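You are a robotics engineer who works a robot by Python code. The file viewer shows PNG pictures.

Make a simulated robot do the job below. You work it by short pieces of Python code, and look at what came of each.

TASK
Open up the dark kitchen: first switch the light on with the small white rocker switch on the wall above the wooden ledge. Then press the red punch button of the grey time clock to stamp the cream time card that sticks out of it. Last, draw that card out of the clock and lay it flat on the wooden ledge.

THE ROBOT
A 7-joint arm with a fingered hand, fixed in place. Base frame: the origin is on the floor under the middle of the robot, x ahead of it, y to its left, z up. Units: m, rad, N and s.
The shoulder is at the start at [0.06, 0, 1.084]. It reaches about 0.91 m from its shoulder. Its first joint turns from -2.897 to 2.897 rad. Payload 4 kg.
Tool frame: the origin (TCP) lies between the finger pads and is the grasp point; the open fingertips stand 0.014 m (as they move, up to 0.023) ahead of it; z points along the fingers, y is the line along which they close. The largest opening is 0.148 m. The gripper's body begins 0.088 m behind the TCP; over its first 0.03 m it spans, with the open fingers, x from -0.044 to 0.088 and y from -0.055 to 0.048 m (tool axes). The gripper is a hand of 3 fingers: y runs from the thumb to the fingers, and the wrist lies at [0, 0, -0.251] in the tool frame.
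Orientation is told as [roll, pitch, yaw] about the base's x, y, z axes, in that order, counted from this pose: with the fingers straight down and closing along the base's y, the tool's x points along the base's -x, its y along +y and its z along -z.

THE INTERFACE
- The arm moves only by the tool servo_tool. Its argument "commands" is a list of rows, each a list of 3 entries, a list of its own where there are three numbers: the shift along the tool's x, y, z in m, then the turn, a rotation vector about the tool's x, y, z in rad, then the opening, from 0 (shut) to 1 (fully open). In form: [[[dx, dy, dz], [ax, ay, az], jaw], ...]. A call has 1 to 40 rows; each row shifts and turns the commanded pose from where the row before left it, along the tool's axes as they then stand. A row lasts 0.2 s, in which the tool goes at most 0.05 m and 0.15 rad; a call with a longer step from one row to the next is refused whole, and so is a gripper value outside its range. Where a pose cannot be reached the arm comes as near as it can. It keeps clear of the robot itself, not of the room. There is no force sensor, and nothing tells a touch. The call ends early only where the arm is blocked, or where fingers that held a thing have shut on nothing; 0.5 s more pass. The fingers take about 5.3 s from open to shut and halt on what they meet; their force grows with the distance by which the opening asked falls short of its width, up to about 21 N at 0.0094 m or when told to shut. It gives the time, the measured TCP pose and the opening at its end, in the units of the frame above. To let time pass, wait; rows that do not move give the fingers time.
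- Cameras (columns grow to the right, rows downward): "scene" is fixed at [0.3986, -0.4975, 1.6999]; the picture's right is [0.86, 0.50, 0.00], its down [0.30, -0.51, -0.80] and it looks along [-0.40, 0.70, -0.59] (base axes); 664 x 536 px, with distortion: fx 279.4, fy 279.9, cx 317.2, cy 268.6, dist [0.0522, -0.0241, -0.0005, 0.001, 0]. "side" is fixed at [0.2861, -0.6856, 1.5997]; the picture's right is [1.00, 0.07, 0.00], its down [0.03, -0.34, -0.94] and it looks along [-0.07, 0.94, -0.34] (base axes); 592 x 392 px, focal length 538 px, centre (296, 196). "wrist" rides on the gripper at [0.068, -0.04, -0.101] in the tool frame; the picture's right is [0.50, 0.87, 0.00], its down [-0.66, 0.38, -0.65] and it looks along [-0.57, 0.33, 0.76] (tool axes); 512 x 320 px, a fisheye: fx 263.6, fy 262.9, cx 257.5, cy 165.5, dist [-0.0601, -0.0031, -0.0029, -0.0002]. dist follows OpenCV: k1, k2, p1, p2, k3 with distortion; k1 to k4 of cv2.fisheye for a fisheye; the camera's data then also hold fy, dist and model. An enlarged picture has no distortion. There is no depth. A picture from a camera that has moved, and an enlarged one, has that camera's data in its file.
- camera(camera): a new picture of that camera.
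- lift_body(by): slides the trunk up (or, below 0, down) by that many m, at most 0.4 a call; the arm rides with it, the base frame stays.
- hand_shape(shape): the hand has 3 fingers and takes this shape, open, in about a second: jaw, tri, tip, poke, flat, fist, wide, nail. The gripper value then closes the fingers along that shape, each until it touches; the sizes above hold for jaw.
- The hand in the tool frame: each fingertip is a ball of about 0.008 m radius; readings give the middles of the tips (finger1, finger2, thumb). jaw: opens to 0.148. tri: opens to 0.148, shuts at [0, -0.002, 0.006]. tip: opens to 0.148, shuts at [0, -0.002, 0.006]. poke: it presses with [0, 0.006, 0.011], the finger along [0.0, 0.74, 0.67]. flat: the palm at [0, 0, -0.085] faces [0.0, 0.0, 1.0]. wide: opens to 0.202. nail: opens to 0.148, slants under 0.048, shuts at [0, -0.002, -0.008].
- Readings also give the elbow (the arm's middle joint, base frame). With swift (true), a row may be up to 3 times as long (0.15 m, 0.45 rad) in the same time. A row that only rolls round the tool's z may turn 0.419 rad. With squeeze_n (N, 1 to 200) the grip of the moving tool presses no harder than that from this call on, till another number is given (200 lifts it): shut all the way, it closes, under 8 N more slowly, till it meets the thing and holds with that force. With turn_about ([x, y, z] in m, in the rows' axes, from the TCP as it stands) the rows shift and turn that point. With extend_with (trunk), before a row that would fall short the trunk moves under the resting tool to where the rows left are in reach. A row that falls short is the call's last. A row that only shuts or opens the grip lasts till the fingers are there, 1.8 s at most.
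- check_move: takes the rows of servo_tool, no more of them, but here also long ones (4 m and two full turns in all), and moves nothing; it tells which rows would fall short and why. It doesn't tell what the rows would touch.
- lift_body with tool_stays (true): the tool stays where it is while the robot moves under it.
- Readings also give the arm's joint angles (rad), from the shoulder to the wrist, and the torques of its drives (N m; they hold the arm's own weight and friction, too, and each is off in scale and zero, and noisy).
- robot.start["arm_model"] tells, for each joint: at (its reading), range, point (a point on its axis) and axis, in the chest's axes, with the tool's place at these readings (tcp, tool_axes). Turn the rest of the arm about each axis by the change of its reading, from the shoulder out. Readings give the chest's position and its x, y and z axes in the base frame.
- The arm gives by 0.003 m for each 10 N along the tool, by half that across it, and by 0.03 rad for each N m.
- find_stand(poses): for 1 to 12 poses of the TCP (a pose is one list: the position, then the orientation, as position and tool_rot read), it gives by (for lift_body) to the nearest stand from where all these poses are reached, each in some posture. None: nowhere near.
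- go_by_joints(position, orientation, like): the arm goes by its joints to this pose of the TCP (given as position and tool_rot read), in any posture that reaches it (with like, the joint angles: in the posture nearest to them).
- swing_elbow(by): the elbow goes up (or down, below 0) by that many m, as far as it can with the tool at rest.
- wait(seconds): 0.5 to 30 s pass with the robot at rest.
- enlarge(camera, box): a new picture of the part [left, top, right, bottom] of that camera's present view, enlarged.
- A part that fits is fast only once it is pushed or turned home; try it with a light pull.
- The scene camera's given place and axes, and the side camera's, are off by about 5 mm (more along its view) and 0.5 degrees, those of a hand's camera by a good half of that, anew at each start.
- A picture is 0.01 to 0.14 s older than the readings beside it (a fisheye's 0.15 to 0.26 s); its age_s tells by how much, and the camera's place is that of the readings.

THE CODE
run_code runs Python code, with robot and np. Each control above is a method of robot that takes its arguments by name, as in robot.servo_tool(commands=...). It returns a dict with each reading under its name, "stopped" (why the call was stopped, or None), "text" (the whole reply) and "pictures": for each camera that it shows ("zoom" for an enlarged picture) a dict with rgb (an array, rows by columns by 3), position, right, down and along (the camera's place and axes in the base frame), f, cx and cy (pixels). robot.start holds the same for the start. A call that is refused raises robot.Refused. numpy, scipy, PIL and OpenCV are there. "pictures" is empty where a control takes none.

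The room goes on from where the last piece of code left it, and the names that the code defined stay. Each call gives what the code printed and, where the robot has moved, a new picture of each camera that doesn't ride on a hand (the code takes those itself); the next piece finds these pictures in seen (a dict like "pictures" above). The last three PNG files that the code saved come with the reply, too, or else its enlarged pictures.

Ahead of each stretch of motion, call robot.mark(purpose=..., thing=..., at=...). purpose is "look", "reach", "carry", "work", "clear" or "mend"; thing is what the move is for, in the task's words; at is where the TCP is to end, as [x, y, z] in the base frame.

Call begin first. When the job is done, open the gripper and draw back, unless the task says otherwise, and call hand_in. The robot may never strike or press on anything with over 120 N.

Request:
begin()

```text
The code runs in /workdir/runs/start0.
time_s: 0.0
position: [0.2169, 0.2401, 1.3366]
tool_rot: [0.0, 0.0, 0.001]
width: 0.1478
shape: jaw
fingertips: [[0.071, 0.0404, 0.0059], [-0.0706, 0.0407, 0.006], [-0.001, -0.0819, 0.0062]]
joint angles: [-0.691, -0.094, 0.258, 1.244, 0.026, 1.988, -0.611]
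joint torques: [-0.01, -6.1, 0.23, -7.08, 0.07, -0.02, 0.04]
elbow: [0.0535, 0.0092, 1.4232]
trunk travel left (down, up): [-0.519, 0.071]
chest position: [0.0003, 0.0004, 1.0826]
chest axes: [[1.0, 0.0, 0.0], [0.0, 1.0, -0.0001], [0.0, 0.0001, 1.0]]
at 0 s; pictures: scene, side
```

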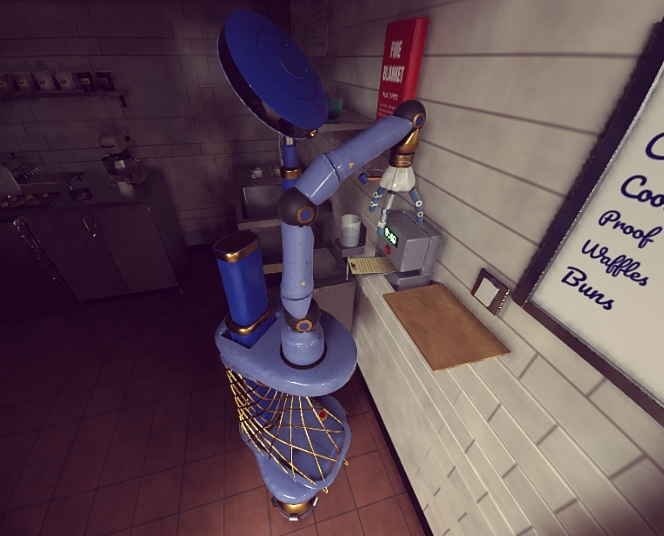

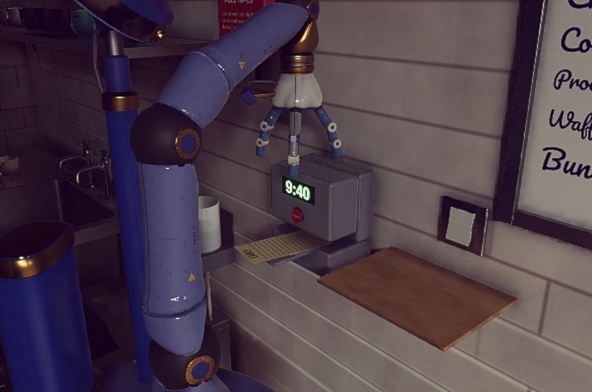

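```python
import json
s=robot.start
print({k:v for k,v in s.items() if k not in ('pictures','text')})
for k,p in s['pictures'].items():
    print(k,{a:b for a,b in p.items() if a!='rgb'})
z1=robot.enlarge(camera='side',box=[220,140,400,290])
z2=robot.enlarge(camera='side',box=[415,180,515,270])
z3=robot.enlarge(camera='scene',box=[335,195,455,305])
print({a:b for a,b in z1['pictures']['zoom'].items() if a!='rgb'}, z1['pictures']['zoom']['rgb'].shape)
```

```text
{'stopped': None, 'time_s': 0.0, 'position': [0.2169, 0.2401, 1.3366], 'tool_rot': [0.0, 0.0, 0.001], 'width': 0.1478, 'shape': 'jaw', 'fingertips': [[0.071, 0.0404, 0.0059], [-0.0706, 0.0407, 0.006], [-0.001, -0.0819, 0.0062]], 'joint angles': [-0.691, -0.094, 0.258, 1.244, 0.026, 1.988, -0.611], 'joint torques': [-0.01, -6.1, 0.23, -7.08, 0.07, -0.02, 0.04], 'elbow': [0.0535, 0.0092, 1.4232], 'trunk travel left (down, up)': [-0.519, 0.071], 'chest position': [0.0003, 0.0004, 1.0826], 'chest axes': [[1.0, 0.0, 0.0], [0.0, 1.0, -0.0001], [0.0, 0.0001, 1.0]], 'arm_model': {'at': [-0.6915, -0.09372, 0.25848, 1.24512, 0.02635, 1.98723, -0.61139], 'range': [[-2.86234, 2.86234], [-1.46608, 2.05949], [-2.56563, 2.56563], [0.03491, 2.56563], [-2.86234, 2.86234], [-2.00713, 2.00713], [-3.00197, 3.00197]], 'point': [[0.06, -0.0001, -0.1617], [0.06, -0.0001, 0.0002], [0.0527, -0.0062, 0.1007], [0.0569, 0.0093, 0.3386], [0.102, 0.0753, 0.4139], [0.2174, 0.24, 0.5028], [0.2174, 0.24, 0.4328]], 'axis': [[0.0, 0.0001, -1.0], [-0.6377, 0.7703, 0.0001], [-0.0721, -0.0598, 0.9956], [-0.8125, 0.5825, -0.0238], [0.525, 0.7489, 0.4044], [-0.8189, 0.5739, 0.0003], [-0.0003, 0.0001, -1.0]], 'slides': [False, False, False, False, False, False, False], 'tcp': [0.2173, 0.24, 0.2521], 'tool_axes': [[-1.0, 0.0, 0.0003], [0.0, 1.0, 0.0001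], [-0.0003, 0.0001, -1.0]]}}
scene {'position': array([ 0.3986, -0.4975,  1.6999]), 'right': array([0.8649, 0.502 , 0.    ]), 'down': array([ 0.2985, -0.5142, -0.8041]), 'along': array([-0.4037,  0.6954, -0.5945]), 'f': 279.4, 'cx': 317.2, 'cy': 268.6, 'fy': 279.9, 'dist': array([ 0.0522, -0.0241, -0.0005,  0.001 ,  0.    ]), 'model': 'radial', 'age_s': 0.05}
wrist {'position': array([0.1485, 0.2004, 1.4362]), 'right': array([-0.4995,  0.8663,  0.    ]), 'down': array([0.6557, 0.378 , 0.6537]), 'along': array([ 0.5663,  0.3266, -0.7568]), 'f': 263.6, 'cx': 257.5, 'cy': 165.5, 'fy': 262.9, 'dist': array([-0.0601, -0.0031, -0.0029, -0.0002]), 'model': 'fisheye', 'age_s': 0.207}
side {'position': array([ 0.2861, -0.6856,  1.5997]), 'right': array([0.9972, 0.0748, 0.    ]), 'down': array([ 0.0257, -0.3428, -0.9391]), 'along': array([-0.0702,  0.9364, -0.3438]), 'f': 538.5, 'cx': 296.0, 'cy': 196.0, 'age_s': 0.027}
{'position': array([ 0.2861, -0.6856,  1.5997]), 'right': array([0.9972, 0.0748, 0.    ]), 'down': array([ 0.0257, -0.3428, -0.9391]), 'along': array([-0.0702,  0.9364, -0.3438]), 'f': 1407.3, 'cx': 259.4, 'cy': 146.3, 'age_s': 0.027} (392, 592, 3)
at 0 s; pictures: 002_zoom.png, 003_zoom.png, 004_zoom.png
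```

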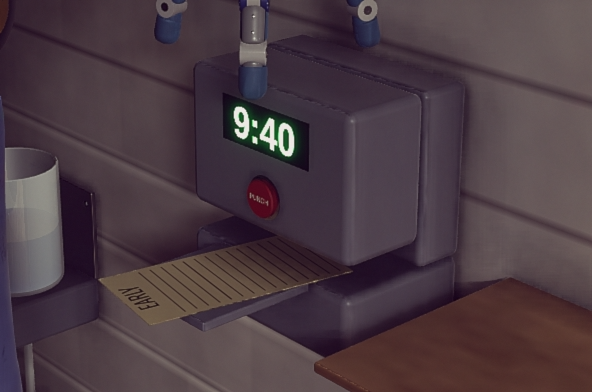

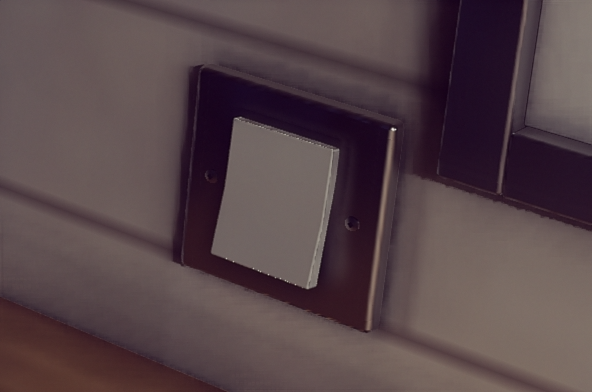

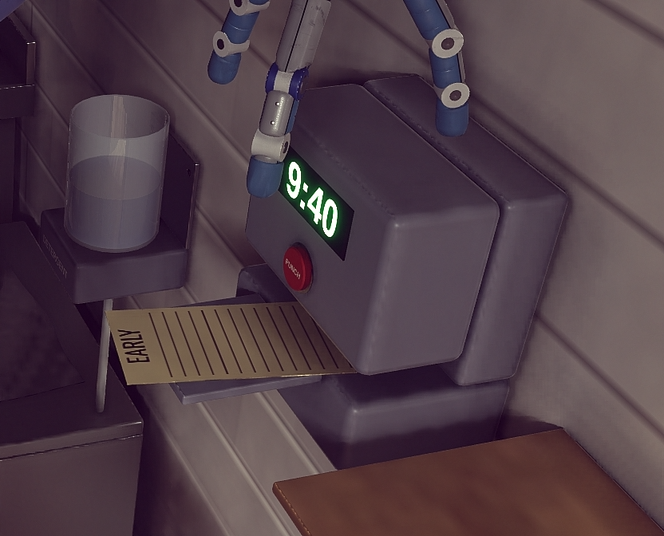

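```python
from PIL import Image
import cv2
def info(p): return {a:b for a,b in p.items() if a!='rgb'}
Z1=z1['pictures']['zoom'];Z2=z2['pictures']['zoom'];Z3=z3['pictures']['zoom']
print(info(Z3))
w=robot.camera(camera='wrist')['pictures']['wrist']
W0=w
def save(p,name,gain=1.0,scale=1):
    a=p['rgb'] if isinstance(p,dict) else p
    a=(255*np.clip((a/255.)**(1/gain),0,1)).astype(np.uint8)
    im=Image.fromarray(a)
    if scale!=1: im=im.resize((int(im.width*scale),int(im.height*scale)),Image.BICUBIC)
    im.save(name)
save(w,'w0.png',1.3,2)
Z4=robot.enlarge(camera='scene',box=[460,260,522,320])['pictures']['zoom']
Z5=robot.enlarge(camera='scene',box=[370,260,530,390])['pictures']['zoom']
save(Z4,'z4.png',1.3);save(Z5,'z5.png',1.3)
print(info(Z4),info(Z5))
```

```text
{'position': array([ 0.3986, -0.4975,  1.6999]), 'right': array([0.8649, 0.502 , 0.    ]), 'down': array([ 0.2985, -0.5142, -0.8041]), 'along': array([-0.4037,  0.6954, -0.5945]), 'f': 1367.9, 'cx': -44.7, 'cy': 358.3, 'age_s': 0.05}
{'position': array([ 0.3986, -0.4975,  1.6999]), 'right': array([0.8649, 0.502 , 0.    ]), 'down': array([ 0.2985, -0.5142, -0.8041]), 'along': array([-0.4037,  0.6954, -0.5945]), 'f': 2537.2, 'cx': -1217.1, 'cy': 76.2, 'age_s': 0.05} {'position': array([ 0.3986, -0.4975,  1.6999]), 'right': array([0.8649, 0.502 , 0.    ]), 'down': array([ 0.2985, -0.5142, -0.8041]), 'along': array([-0.4037,  0.6954, -0.5945]), 'f': 1165.4, 'cx': -210.5, 'cy': 35.7, 'age_s': 0.05}
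at 0 s; pictures: w0.png, z4.png, z5.png
```

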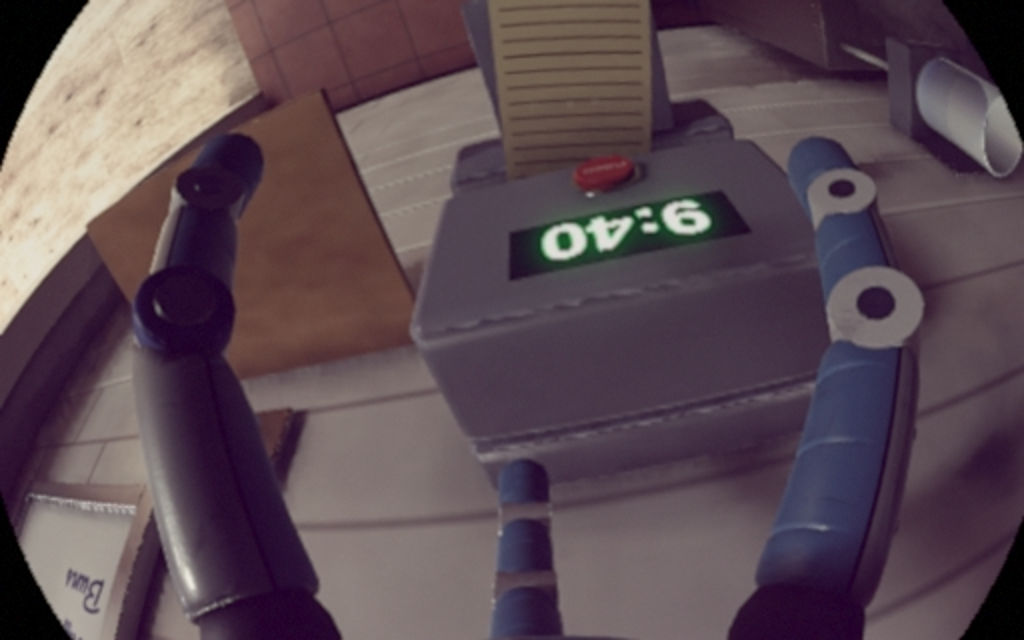

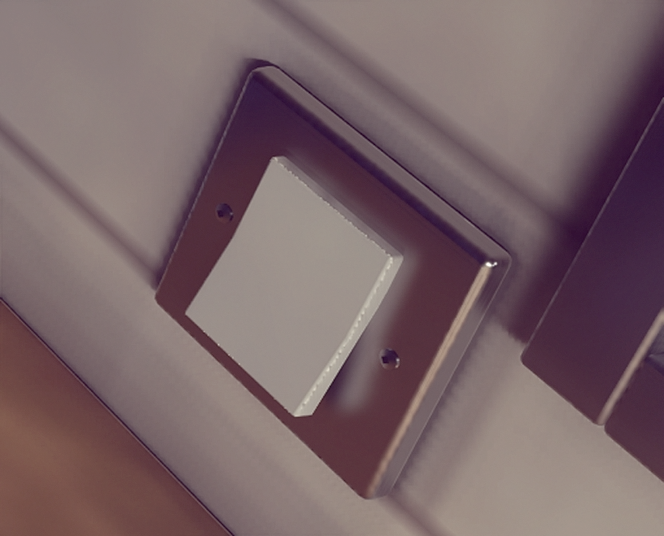

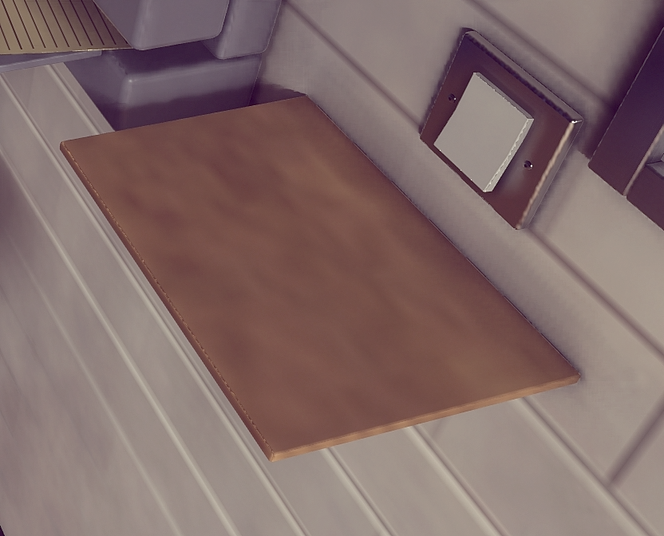

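```python
from scipy.spatial.transform import Rotation as Rot
from scipy.optimize import least_squares
np.set_printoptions(precision=4,suppress=True,linewidth=150)
def ray(p,u,v):
    fx=p['f'];fy=p.get('fy',fx)
    K=np.array([[fx,0,p['cx']],[0,fy,p['cy']],[0,0,1.]])
    m=p.get('model')
    if m=='fisheye':
        x,y=cv2.fisheye.undistortPoints(np.array([[[u,v]]],float),K,np.array(p['dist'],float))[0,0]
    elif m=='radial':
        x,y=cv2.undistortPoints(np.array([[[u,v]]],float),K,np.array(p['dist'],float))[0,0]
    else: x,y=(u-p['cx'])/fx,(v-p['cy'])/fy
    d=x*np.array(p['right'])+y*np.array(p['down'])+np.array(p['along'])
    return np.array(p['position'],float),d/np.linalg.norm(d)
def proj(p,X):
    X=np.atleast_2d(np.array(X,float))
    fx=p['f'];fy=p.get('fy',fx)
    K=np.array([[fx,0,p['cx']],[0,fy,p['cy']],[0,0,1.]])
    R=np.array([p['right'],p['down'],p['along']],float)
    c=(X-p['position'])@R.T
    m=p.get('model')
    if m=='fisheye':
        return cv2.fisheye.projectPoints(c[None],np.zeros(3),np.zeros(3),K,np.array(p['dist'],float))[0][0]
    d=np.array(p['dist'],float) if m=='radial' else np.zeros(5)
    return cv2.projectPoints(c,np.zeros(3),np.zeros(3),K,d)[0][:,0]
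def tri(*obs):
    A=np.zeros((3,3));b=np.zeros(3);rs=[]
    for p,u,v in obs:
        o,d=ray(p,u,v);M=np.eye(3)-np.outer(d,d);A+=M;b+=M@o;rs.append((o,M))
    X=np.linalg.solve(A,b)
    return X,np.array([np.linalg.norm(M@(X-o)) for o,M in rs])
def onplane(p,u,v,n,c):
    o,d=ray(p,u,v);n=np.array(n,float);return o+d*(c-n@o)/(n@d)
Z6=robot.enlarge(camera='side',box=[305,225,530,360])['pictures']['zoom']
save(Z6,'z6.png',1.3,2)
save(Z1,'z1.png',1.4,2)
save(Z3,'z3.png',1.4,2)
```

```text
at 0 s; pictures: z6.png, z1.png, z3.png
```

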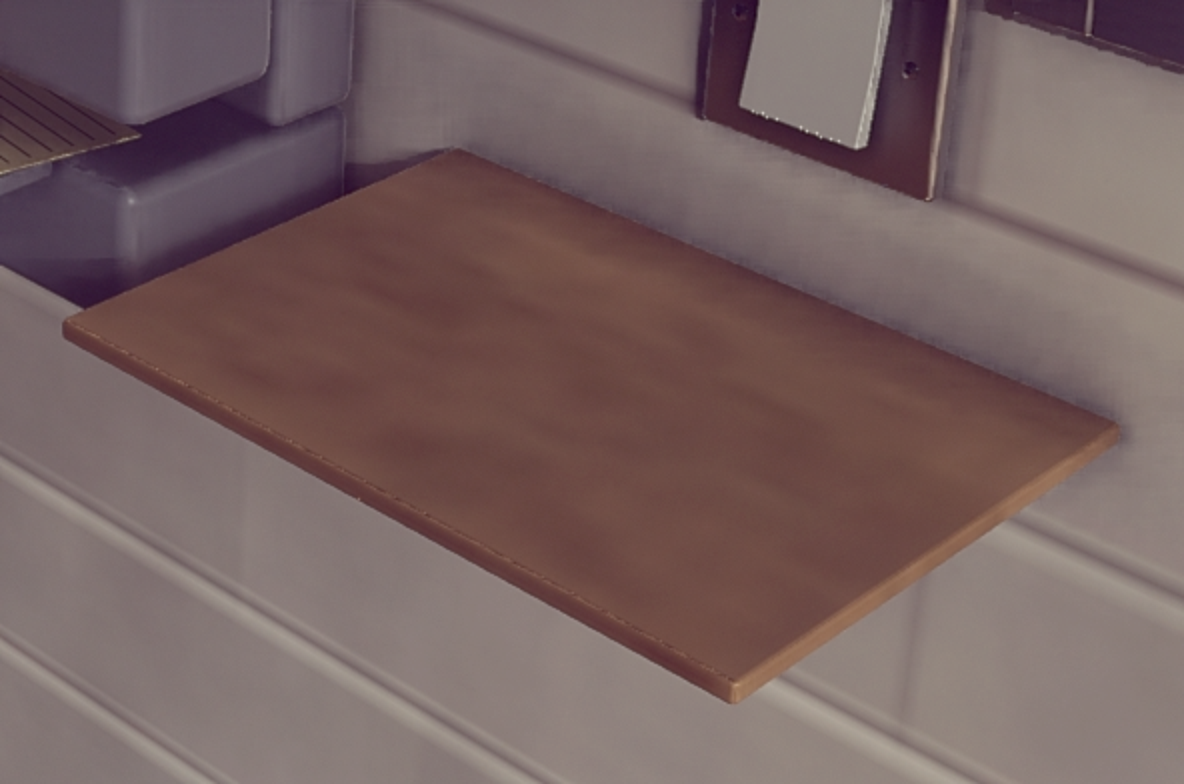

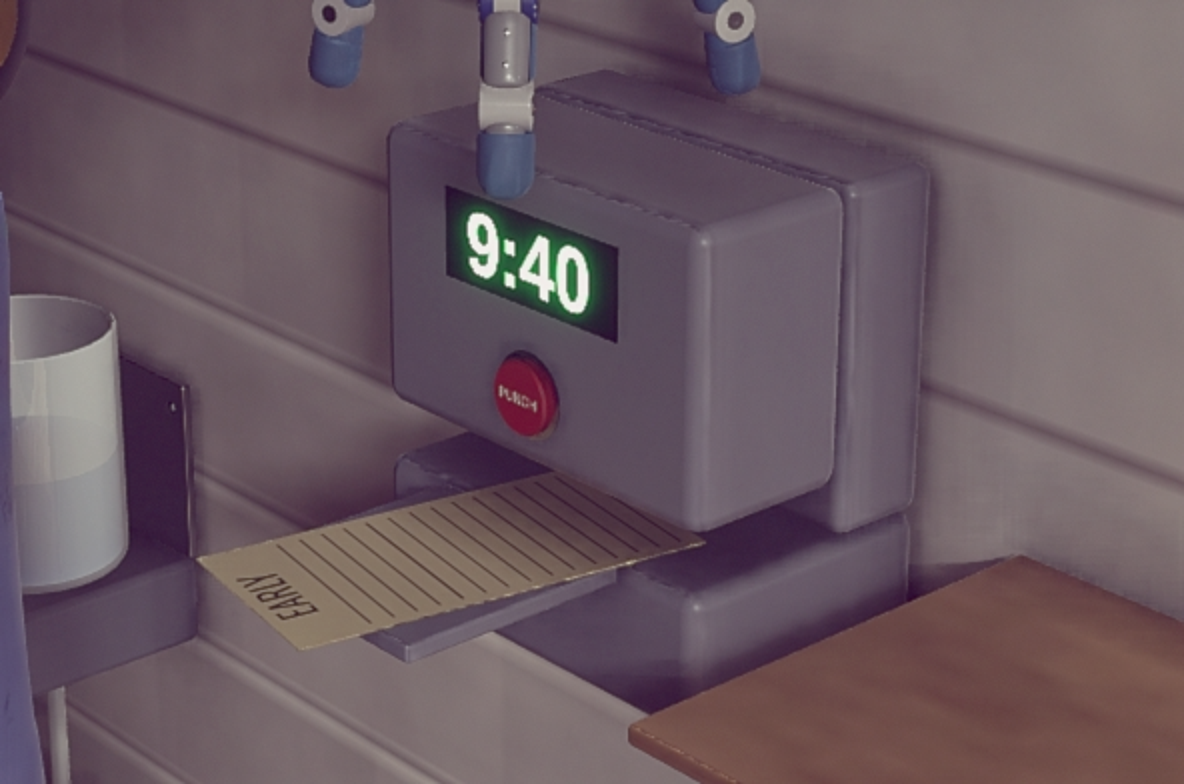

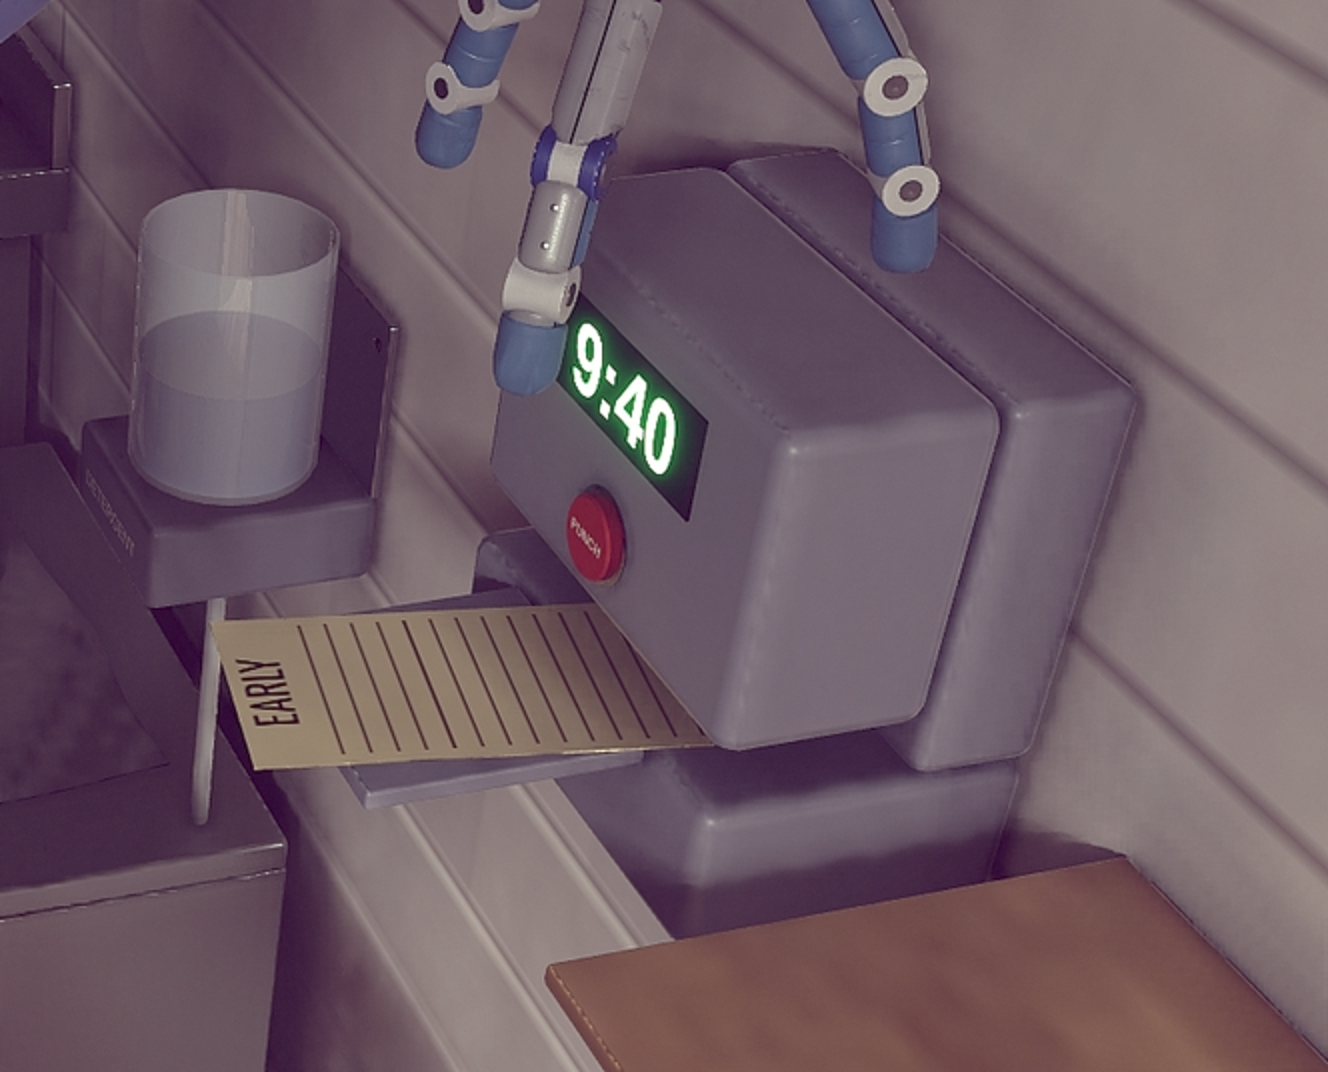

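```python
WA=robot.enlarge(camera='wrist',box=[190,0,400,180])['pictures']['zoom']
WB=robot.enlarge(camera='wrist',box=[30,30,230,200])['pictures']['zoom']
print(info(WA),info(WB),WA['rgb'].shape)
save(WA,'wa.png',1.4,2);save(WB,'wb.png',1.4,2)
```

```text
{'position': array([0.1485, 0.2004, 1.4362]), 'right': array([-0.4995,  0.8663,  0.    ]), 'down': array([0.6557, 0.378 , 0.6537]), 'along': array([ 0.5663,  0.3266, -0.7568]), 'f': 468.0, 'cx': 148.6, 'cy': 452.7, 'age_s': 0.207} {'position': array([0.1485, 0.2004, 1.4362]), 'right': array([-0.4995,  0.8663,  0.    ]), 'down': array([0.6557, 0.378 , 0.6537]), 'along': array([ 0.5663,  0.3266, -0.7568]), 'f': 328.0, 'cx': 546.5, 'cy': 386.4, 'age_s': 0.207} (512, 512, 3)
at 0 s; pictures: wa.png, wb.png
```

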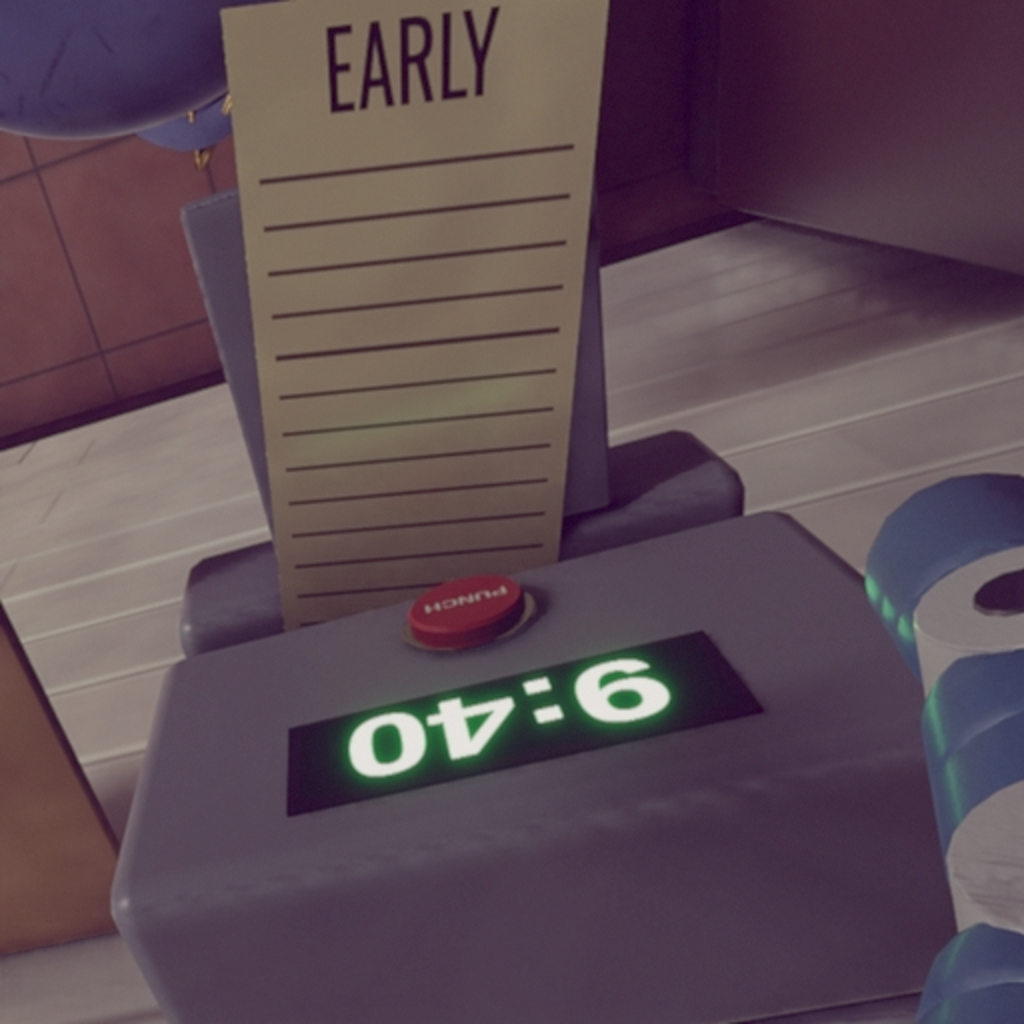

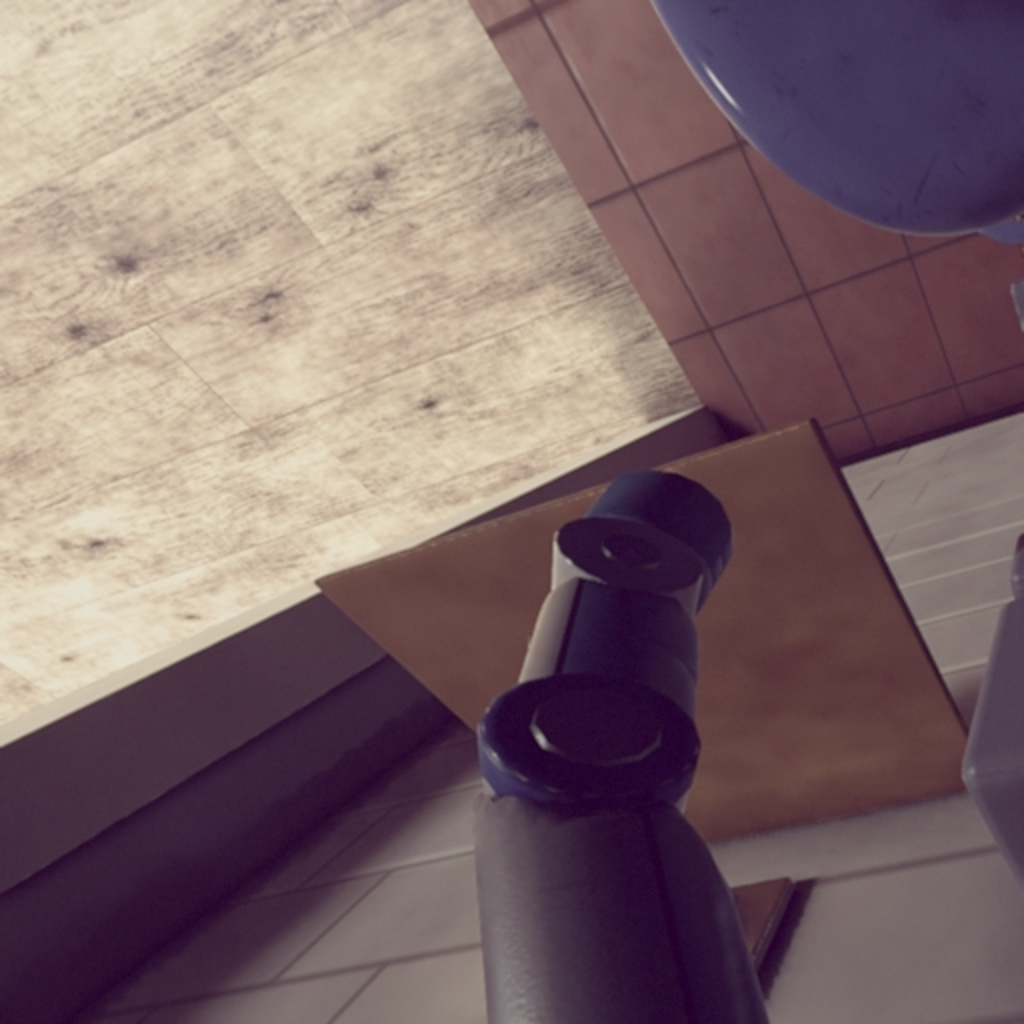

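```python
for p,n in [(Z1,'side'),(Z2,'side'),(Z6,'side'),(Z3,'scene'),(Z4,'scene'),(Z5,'scene'),(WA,'wrist'),(WB,'wrist'),(W0,'wrist')]: p['cam']=n
def h(p,U,V,s=2): return (p,U/s,V/s)
OBS={
'LFL':[h(Z6,65,321),(Z5,61,143),h(Z3,548,967),h(Z1,631,727),h(WB,810,421)],
'LFR':[h(Z6,735,686),(Z5,272,454),h(WB,316,582)],
'LBL':[h(Z6,455,148),(Z5,306,96)],
'LBR':[h(Z6,1119,425),(Z5,581,374)],
'BTN':[h(Z1,519,398),h(Z3,587,539),h(WA,465,601)],
'DTL':[h(Z1,446,184),h(WA,765,711)],
'DTR':[h(Z1,618,247),h(Z3,708,421),h(WA,287,816)],
'DBR':[h(Z1,617,343),h(Z3,689,522),h(WA,289,729)],
'DBL':[h(Z1,447,274),h(WA,704,631)],
'CFR':[h(Z1,302,649),h(Z3,254,769),h(WA,222,9)],
'CFL':[h(Z1,197,559),h(Z3,212,621)],
'C1R':[h(Z1,370,623),h(Z3,344,753),h(WA,260,182)],
'C1L':[h(Z1,276,545),h(Z3,298,626),h(WA,574,146)],
'TFR':[h(Z1,408,648),h(Z3,365,796),h(WA,183,210)],
'STL':[(Z2,235,119),(Z4,274,157)],
'STR':[(Z2,333,151),(Z4,394,256)],
'SBR':[(Z2,308,288),(Z4,297,416)],
'SBL':[(Z2,211,253),(Z4,186,313)],
'SSL':[(Z2,211,176),(Z4,225,212)],
'SSR':[(Z2,352,223),(Z4,389,358)],
}
for k,o in OBS.items(): print(k,*tri(*o))
R0=np.diag([-1.,1,-1])
def toolR(rpy): return Rot.from_euler('xyz',rpy).as_matrix()@R0
def rpy(R): return Rot.from_matrix(R@R0.T).as_euler('xyz')
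tips=np.array(s['position'])+np.array(s['fingertips'])@toolR(s['tool_rot']).T
print(tips); print(proj(Z1,tips)*2, proj(Z3,tips)*2, proj(W0,tips)*2)
```

```text
LFL [0.2584 0.134  1.1485] [0.003  0.004  0.0041 0.0033 0.0023]
LFR [ 0.4412 -0.0469  1.1475] [0.0026 0.0041 0.002 ]
LBL [0.3965 0.2632 1.1553] [0.0025 0.0025]
LBR [0.5794 0.0874 1.1525] [0.0025 0.0025]
BTN [0.2106 0.2858 1.2022] [0.0029 0.0041 0.0018]
DTL [0.1822 0.3265 1.2711] [0.0003 0.0003]
DTR [0.2481 0.255  1.2739] [0.0031 0.0036 0.0014]
DBR [0.2483 0.2554 1.2372] [0.0029 0.0036 0.0014]
DBL [0.1822 0.3263 1.2349] [0.0004 0.0004]
CFR [0.1428 0.1777 1.15  ] [0.0035 0.0049 0.0016]
CFL [0.0964 0.2367 1.1564] [0.0034 0.0034]
C1R [0.1647 0.1995 1.1504] [0.0027 0.0044 0.002 ]
C1L [0.1215 0.2608 1.1502] [0.0027 0.0045 0.002 ]
TFR [0.1791 0.1853 1.148 ] [0.0031 0.005  0.0022]
STL [0.4789 0.1683 1.2745] [0.0026 0.0026]
STR [0.5097 0.1409 1.2731] [0.0024 0.0024]
SBR [0.5044 0.1326 1.2208] [0.0023 0.0023]
SBL [0.4739 0.1625 1.2207] [0.0025 0.0025]
SSL [0.4744 0.1781 1.2466] [0.0024 0.0024]
SSR [0.5174 0.1326 1.2479] [0.0024 0.0024]
[[0.1459 0.2804 1.3307]
 [0.2875 0.2809 1.3306]
 [0.218  0.1582 1.3304]]
[[329.8715  62.994 ]
 [726.6234  70.9158]
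 [503.5424 171.7517]] [[455.9415 150.1485]
 [910.9926 253.2412]
 [542.6739 373.1949]] [[809.599  162.7911]
 [515.8338 475.8063]
 [220.1872 167.8038]]
at 0 s; pictures: none, as the robot has not moved
```

```python
KNOWN=[(tips[0],[h(Z1,334,64),h(Z3,444,143)]),(tips[1],[h(Z1,735,71),h(Z3,903,246)]),(tips[2],[h(Z1,506,173),h(Z3,528,365)])]
CAMS=['scene','side','wrist']
def corr(p,c):
    # c: 3 shift in camera axes, 3 rotvec in camera axes
    R=np.array([p['right'],p['down'],p['along']],float).T
    R2=R@Rot.from_rotvec(c[3:]).as_matrix()
    q=dict(p);q['position']=np.array(p['position'])+R@c[:3];q['right'],q['down'],q['along']=R2.T
    return q
def bundle(OBS,KNOWN,extra=None,verbose=True):
    keys=list(OBS)
    x0=np.concatenate([np.zeros(18)]+[tri(*OBS[k])[0] for k in keys])
    def unpack(x):
        return {n:x[6*i:6*i+6] for i,n in enumerate(CAMS)},{k:x[18+3*i:21+3*i] for i,k in enumerate(keys)}
    def rr(C,X,o,sig):
        p,u,v=o;q=corr(p,C[p['cam']]);O,d=ray(q,u,v);e=X-O;e=e-d*(e@d)
        return e/sig
    def res(x):
        C,P=unpack(x);r=[]
        for n in CAMS:
            f=0.6 if n=='wrist' else 1
            r+=list(C[n]/(f*np.array([.004,.004,.007,.007,.007,.007])))
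        for k in keys:
            for o in OBS[k]: r+=list(rr(C,P[k],o,0.0006))
        for X,os_ in KNOWN:
            for o in os_: r+=list(rr(C,X,o,0.0015))
        if extra: r+=list(extra(P))
        return np.array(r)
    sol=least_squares(res,x0,x_scale=0.005)
    C,P=unpack(sol.x)
    cov=np.linalg.inv(sol.jac.T@sol.jac);sd=np.sqrt(np.diag(cov))
    if verbose:
        print('cost',sol.cost)
        for n in CAMS: print(n,C[n])
        for i,k in enumerate(keys): print(k,P[k],sd[18+3*i:21+3*i])
    return C,P
def extra(P):
    r=[]
    for a,b in [('LFL','LFR'),('LFL','LBL'),('LFL','LBR'),('DTL','DTR'),('DBL','DBR'),('STL','STR'),('SBL','SBR'),('SSL','SSR'),('C1R','C1L'),('CFL','CFR')]:
        r.append((P[a][2]-P[b][2])/0.0005)
    for a,b in [('DTL','DBL'),('DTR','DBR')]: r+=list((P[a]-P[b])[:2]/0.0005)
    t=P['LFR']-P['LFL'];t/=np.linalg.norm(t);n=np.array([-t[1],t[0],0])
    r.append((P['LBL']-P['LFL'])@t/0.001);r.append((P['LBR']-P['LFR'])@t/0.001)
    for a,b in [('LBL','LBR'),('SSL','SSR'),('STL','STR'),('SBL','SBR')]: r.append((P[a]-P[b])@n/0.0005)
    return r
C,P=bundle(OBS,KNOWN,extra)
t=P['LFR']-P['LFL'];t[2]=0;t/=np.linalg.norm(t);n=np.array([-t[1],t[0],0]);up=np.array([0,0,1.])
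print(t,n,np.degrees(np.arctan2(n[1],n[0])))
B=np.array([t,n,up])
for k in P: print(k,B@P[k])
```

```text
cost 8.332512071178659
scene [ 0.0037  0.0021  0.003  -0.0003  0.0015 -0.0024]
side [-0.0019 -0.0012  0.0006 -0.0007 -0.0003  0.0009]
wrist [-0.0006 -0.0012 -0.0005  0.0018 -0.0005 -0.0003]
LFL [0.259  0.134  1.1483] [0.0009 0.0022 0.0019]
LFR [ 0.4412 -0.0471  1.1481] [0.0016 0.0023 0.0019]
LBL [0.3982 0.2755 1.1483] [0.0013 0.003  0.0019]
LBR [0.5816 0.0937 1.1484] [0.0023 0.0028 0.0019]
BTN [0.2111 0.2856 1.2014] [0.0009 0.0026 0.0017]
DTL [0.1806 0.3233 1.2728] [0.0009 0.0028 0.0014]
DTR [0.2486 0.255  1.2729] [0.0008 0.0024 0.0013]
DBR [0.2487 0.2551 1.2365] [0.0008 0.0024 0.0015]
DBL [0.1806 0.3233 1.2365] [0.0009 0.0028 0.0015]
CFR [0.1433 0.1772 1.1499] [0.0011 0.0023 0.0019]
CFL [0.0946 0.2475 1.1498] [0.0014 0.0028 0.0019]
C1R [0.1652 0.199  1.1502] [0.0011 0.0023 0.0019]
C1L [0.1221 0.2601 1.1501] [0.0012 0.0025 0.0019]
TFR [0.1796 0.1848 1.1479] [0.001  0.0023 0.0019]
STL [0.481  0.1779 1.2697] [0.0016 0.0039 0.0021]
STR [0.5115 0.1477 1.2697] [0.0018 0.0038 0.0021]
SBR [0.5067 0.1413 1.2157] [0.0018 0.0037 0.0023]
SBL [0.476  0.1717 1.2156] [0.0016 0.0038 0.0023]
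SSL [0.4761 0.1857 1.2426] [0.0016 0.0039 0.0022]
SSR [0.52   0.1421 1.2427] [0.0019 0.0038 0.0022]
[ 0.7094 -0.7048  0.    ] [0.7048 0.7094 0.    ] 45.18861919120628
LFL [0.0893 0.2776 1.1483]
LFR [0.3462 0.2776 1.1481]
LBL [0.0883 0.4761 1.1483]
LBR [0.3465 0.4763 1.1484]
BTN [-0.0515  0.3514  1.2014]
DTL [-0.0998  0.3566  1.2728]
DTR [-0.0034  0.3562  1.2729]
DBR [-0.0033  0.3563  1.2365]
DBL [-0.0998  0.3566  1.2365]
CFR [-0.0232  0.2267  1.1499]
CFL [-0.1073  0.2422  1.1498]
C1R [-0.0231  0.2576  1.1502]
C1L [-0.0967  0.2706  1.1501]
TFR [-0.0028  0.2577  1.1479]
STL [0.2159 0.4652 1.2697]
STR [0.2588 0.4652 1.2697]
SBR [0.2599 0.4573 1.2157]
SBL [0.2167 0.4573 1.2156]
SSL [0.2069 0.4673 1.2426]
SSR [0.2688 0.4673 1.2427]
at 0 s; pictures: none, as the robot has not moved
```

```python
def cp(p,name=None):
    if name: p['cam']=name
    return corr(p,C[p['cam']])
def W(X): return np.asarray(X)@B.T   # base->wall
def Bs(w): return np.asarray(w)@B    # wall->base
print('card back right',W(onplane(cp(Z1),705/2,543/2,up,1.150)))
nf=0.3564
for nm,(U,V) in dict(headTR=(703,232),headBR=(700,530),headTL=(390,130),headBL=(394,392),baseTR=(695,603),trayback=(617,572)).items():
    print(nm,W(onplane(cp(Z1),U/2,V/2,n,nf)))
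print('tray bottom',W(onplane(cp(Z1),408/2,661/2,n,0.2577)))
AM=s['arm_model']
q0=np.array(AM['at']);QR=np.array(AM['range']);PT=np.array(AM['point']);AX=np.array(AM['axis']);AX/=np.linalg.norm(AX,axis=1)[:,None]
def fk(q,cz=1.0826):
    R=np.eye(3);p=np.zeros(3);pts=[];axs=[]
    for i in range(7):
        pts.append(R@PT[i]+p);axs.append(R@AX[i])
        Ri=Rot.from_rotvec(AX[i]*(q[i]-q0[i])).as_matrix()
        p=p+R@(PT[i]-Ri@PT[i]);R=R@Ri
    c=np.array([0.0003,0.0004,cz])
    return R@np.array(AM['tcp'])+p+c,R@np.array(AM['tool_axes']).T,np.array(pts)+c,np.array(axs)
print(fk(np.zeros(7)))
save(robot.enlarge(camera='scene',box=[170,0,450,420])['pictures']['zoom'],'a.png',1.5,2)
save(s['pictures']['side'],'b.png',1.6,2)
```

```text
card back right [0.007  0.3927 1.15  ]
headTR [0.0386 0.3564 1.2893]
headBR [0.0405 0.3564 1.1782]
headTL [-0.133   0.3564  1.2864]
headBL [-0.1334  0.3564  1.1775]
baseTR [0.0389 0.3564 1.1489]
trayback [-0.0022  0.3564  1.1462]
tray bottom [-0.0024  0.2577  1.1432]
(array([0.0602, 0.0002, 1.9935]), array([[-0.    , -1.    , -0.0001],
       [ 1.    , -0.    , -0.0001],
       [ 0.0001, -0.0001,  1.    ]]), array([[0.0603, 0.0003, 0.9209],
       [0.0603, 0.0003, 1.0828],
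       [0.0603, 0.0003, 1.1837],
       [0.0968, 0.0002, 1.4194],
       [0.0602, 0.0002, 1.5229],
       [0.0602, 0.0002, 1.7428],
       [0.0602, 0.0002, 1.8128]]), array([[ 0.    ,  0.0001, -1.    ],
       [ 0.    ,  1.    ,  0.0001],
       [-0.    , -0.0001,  1.    ],
       [ 0.0001,  1.    ,  0.0002],
       [-0.0001, -0.0001,  1.    ],
       [ 0.0001,  1.    ,  0.0001],
       [-0.0001, -0.0001,  1.    ]]))
at 0 s; pictures: a.png, b.png
```

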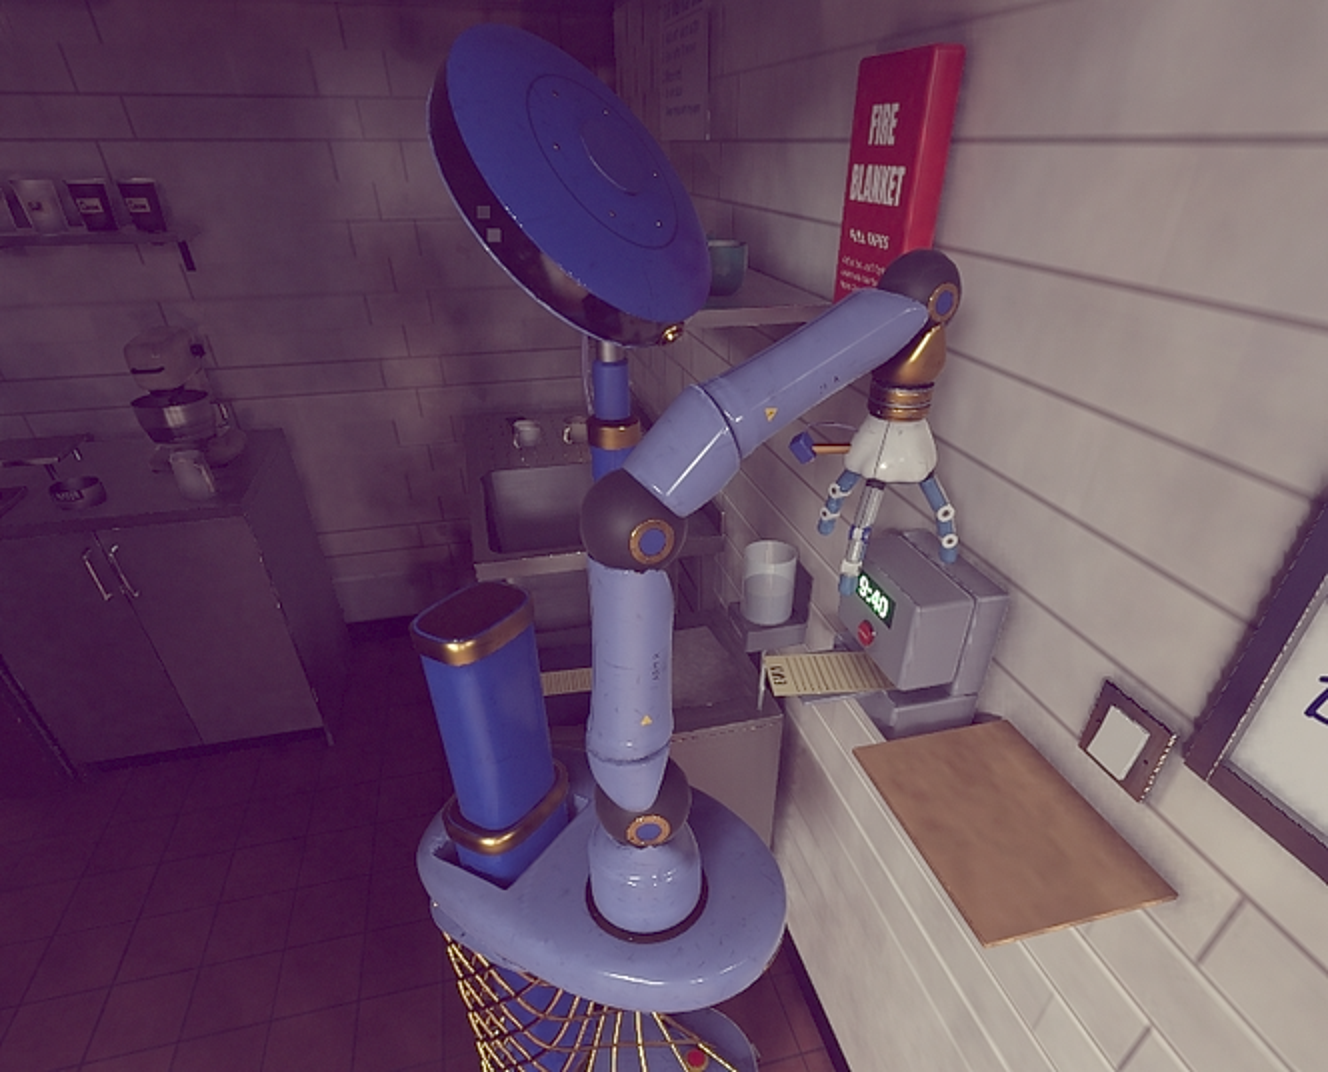

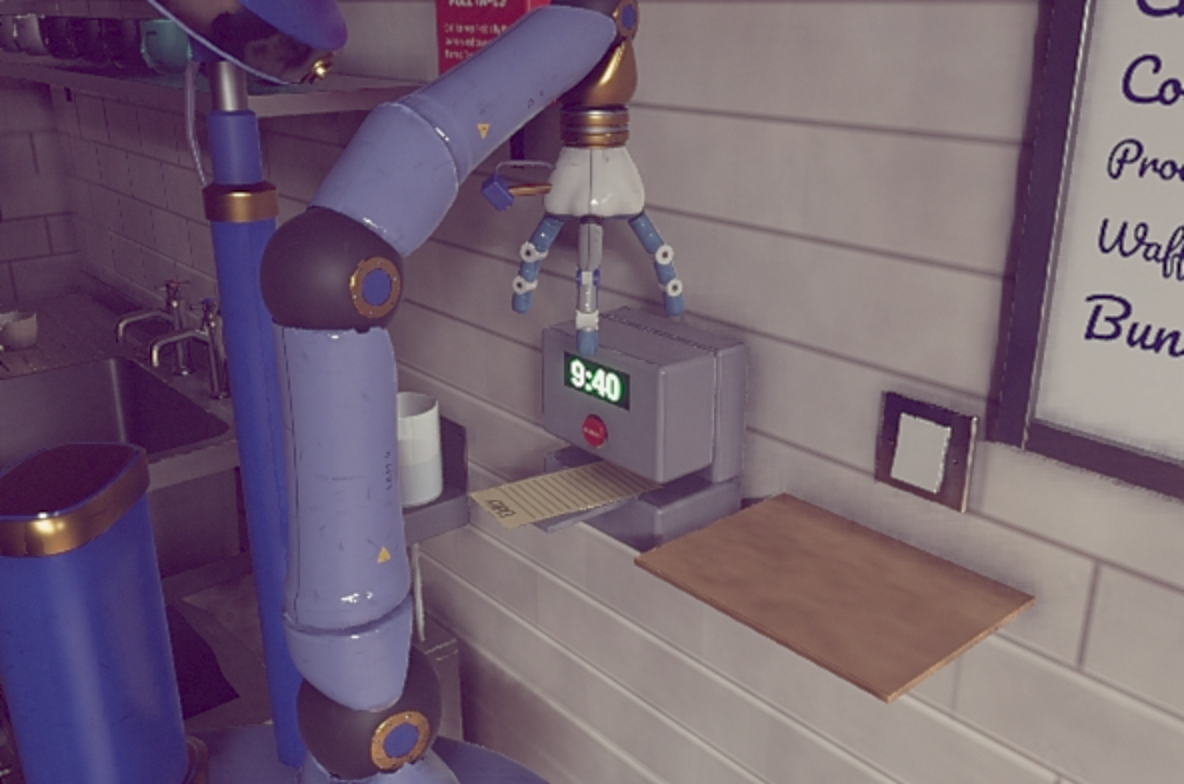

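```python
SC=cp(s['pictures']['scene'],'scene');SD=cp(s['pictures']['side'],'side')
A_=cp(robot.enlarge(camera='scene',box=[170,0,450,420])['pictures']['zoom'],'scene')
for nm,a,b in [('neck ring',(613,434),(241,203)),('column top',(471,608),(72,480)),('head cam',(673,333),(320,70)),('elbow',(634,521),(331,269))]:
    X,e=tri(h(A_,*a),h(SD,*b));print(nm,X,W(X),e)
for nm,(U,V) in dict(wb_bl=(990,440),wb_tl=(1045,0)).items(): print(nm,W(onplane(SD,U/2,V/2,n,0.465)))
print('blanket',W(onplane(A_,965/2,48/2,n,0.4765)),W(onplane(A_,940/2,245/2,n,0.4765)))
print('dispenser',W(onplane(cp(Z3),398/2,328/2,n,0.4765)),W(onplane(cp(Z3),370/2,572/2,n,0.4765)))
def Rw(zw,yw):
    z=Bs(zw);z=z/np.linalg.norm(z);y=Bs(yw);y=y-z*(y@z);y/=np.linalg.norm(y);return np.array([np.cross(y,z),y,z]).T
def dirw(yaw,pitch):
    # yaw from +n toward -t (ccw), pitch downward
    a,b=np.radians(yaw),np.radians(pitch);return np.array([-np.sin(a)*np.cos(b),np.cos(a)*np.cos(b),-np.sin(b)])
def ik(p,R,q,cz=1.0826,it=60,lim=True):
    q=q.copy()
    for _ in range(it):
        x,Rc,pts,axs=fk(q,cz)
        e=np.r_[p-x,0.3*Rot.from_matrix(R@Rc.T).as_rotvec()]
        if np.linalg.norm(e)<2e-4: return q,True
        J=np.vstack([np.cross(axs,x-pts).T,0.3*axs.T])
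        dq=J.T@np.linalg.solve(J@J.T+1e-4*np.eye(6),e)
        q=q+dq*min(1,0.4/np.abs(dq).max())
        if lim: q=np.clip(q,QR[:,0],QR[:,1])
    return q,False
for yaw in [-10,10,30,50,70,80]:
    for yu in [1,-1]:
        R=Rw(dirw(yaw,0),[0,0,yu]);p=Bs([-0.045,0.24,1.15])
        r=robot.find_stand(poses=[list(p)+list(rpy(R))])
        print(yaw,yu,r['text'])
```

```text
neck ring [-0.0569  0.1463  1.4461] [-0.1435  0.0636  1.4461] [0.0013 0.0013]
column top [-0.1433 -0.0119  1.28  ] [-0.0933 -0.1094  1.28  ] [0.0051 0.0051]
head cam [0.0107 0.1604 1.5482] [-0.1055  0.1214  1.5482] [0.0003 0.0003]
elbow [0.0573 0.0098 1.4266] [0.0338 0.0473 1.4266] [0.0027 0.0027]
wb_bl [0.2967 0.465  1.2722]
wb_tl [0.293  0.465  1.5983]
blanket [-0.2609  0.4765  1.7753] [-0.24    0.4765  1.6002]
dispenser [-0.4609  0.4765  1.0491] [-0.4588  0.4765  0.9065]
-10 1 by: -0.3
-10 -1 by: -0.2
10 1 by: -0.2
10 -1 by: -0.2
30 1 by: -0.2
30 -1 by: -0.2
50 1 by: -0.2
50 -1 by: -0.2
70 1 by: -0.2
70 -1 by: -0.2
80 1 by: -0.1
80 -1 by: -0.1
at 0 s; pictures: scene, side, 012_zoom.png
```

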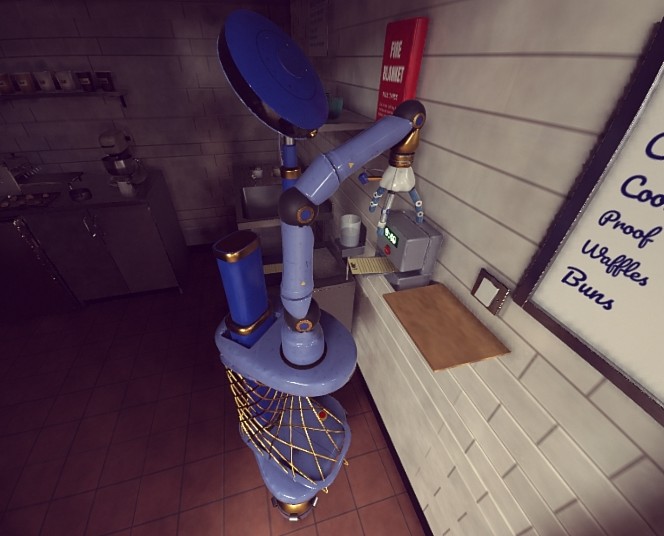

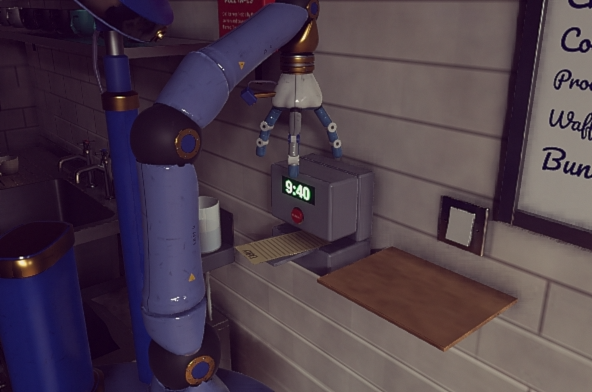

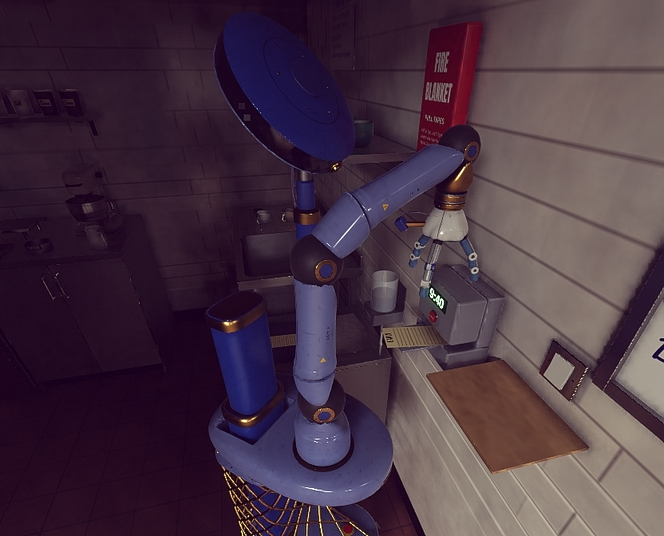

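```python
a=robot.enlarge(camera='side',box=[245,95,350,185])['pictures']['zoom'];save(a,'a.png',1.5,2);print(info(a))
a=robot.enlarge(camera='side',box=[230,222,335,280])['pictures']['zoom'];save(a,'b.png',1.5,2);print(info(a))
a=robot.enlarge(camera='side',box=[430,192,495,257])['pictures']['zoom'];save(a,'c.png',1.5,2);print(info(a))
ST=dict(s)
CMD=[np.array(s['position']),toolR(s['tool_rot'])]
def rows_from(poses,start=None):
    p,R=start if start is not None else CMD
    rows=[]
    for p2,R2,j in poses:
        rows.append([list(map(float,R.T@(p2-p))),list(map(float,Rot.from_matrix(R.T@R2).as_rotvec())),float(j)])
        p,R=p2,R2
    return rows
Rs=Rw(dirw(0,35),[0,0,1])
r=robot.check_move(commands=rows_from([(Bs([0.238,0.42,1.23]),Rs,0),(Bs([0.1,0.30,1.22]),Rs,0),(Bs([-0.05,0.32,1.20]),Rs,0)]))
print({k:v for k,v in r.items() if k!='pictures'})
```

```text
{'position': array([ 0.2861, -0.6856,  1.5997]), 'right': array([0.9972, 0.0748, 0.    ]), 'down': array([ 0.0257, -0.3428, -0.9391]), 'along': array([-0.0702,  0.9364, -0.3438]), 'f': 2345.5, 'cx': 289.5, 'cy': 439.9, 'age_s': 0.027}
{'position': array([ 0.2861, -0.6856,  1.5997]), 'right': array([0.9972, 0.0748, 0.    ]), 'down': array([ 0.0257, -0.3428, -0.9391]), 'along': array([-0.0702,  0.9364, -0.3438]), 'f': 3036.1, 'cx': 372.1, 'cy': -114.1, 'age_s': 0.027}
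{'position': array([ 0.2861, -0.6856,  1.5997]), 'right': array([0.9972, 0.0748, 0.    ]), 'down': array([ 0.0257, -0.3428, -0.9391]), 'along': array([-0.0702,  0.9364, -0.3438]), 'f': 3247.6, 'cx': -708.1, 'cy': 24.1, 'age_s': 0.027}
{'stopped': None, 'text': 'every row is in reach\nfingertips at the last pose, as now bent (base frame): [[0.16, 0.333, 1.229], [0.261, 0.232, 1.229], [0.161, 0.233, 1.129]]', 'every row is in reach': '', 'fingertips at the last pose, as now bent (base frame)': [[0.16, 0.333, 1.229], [0.261, 0.232, 1.229], [0.161, 0.233, 1.129]]}
at 0 s; pictures: scene, side, a.png, b.png, c.png
```

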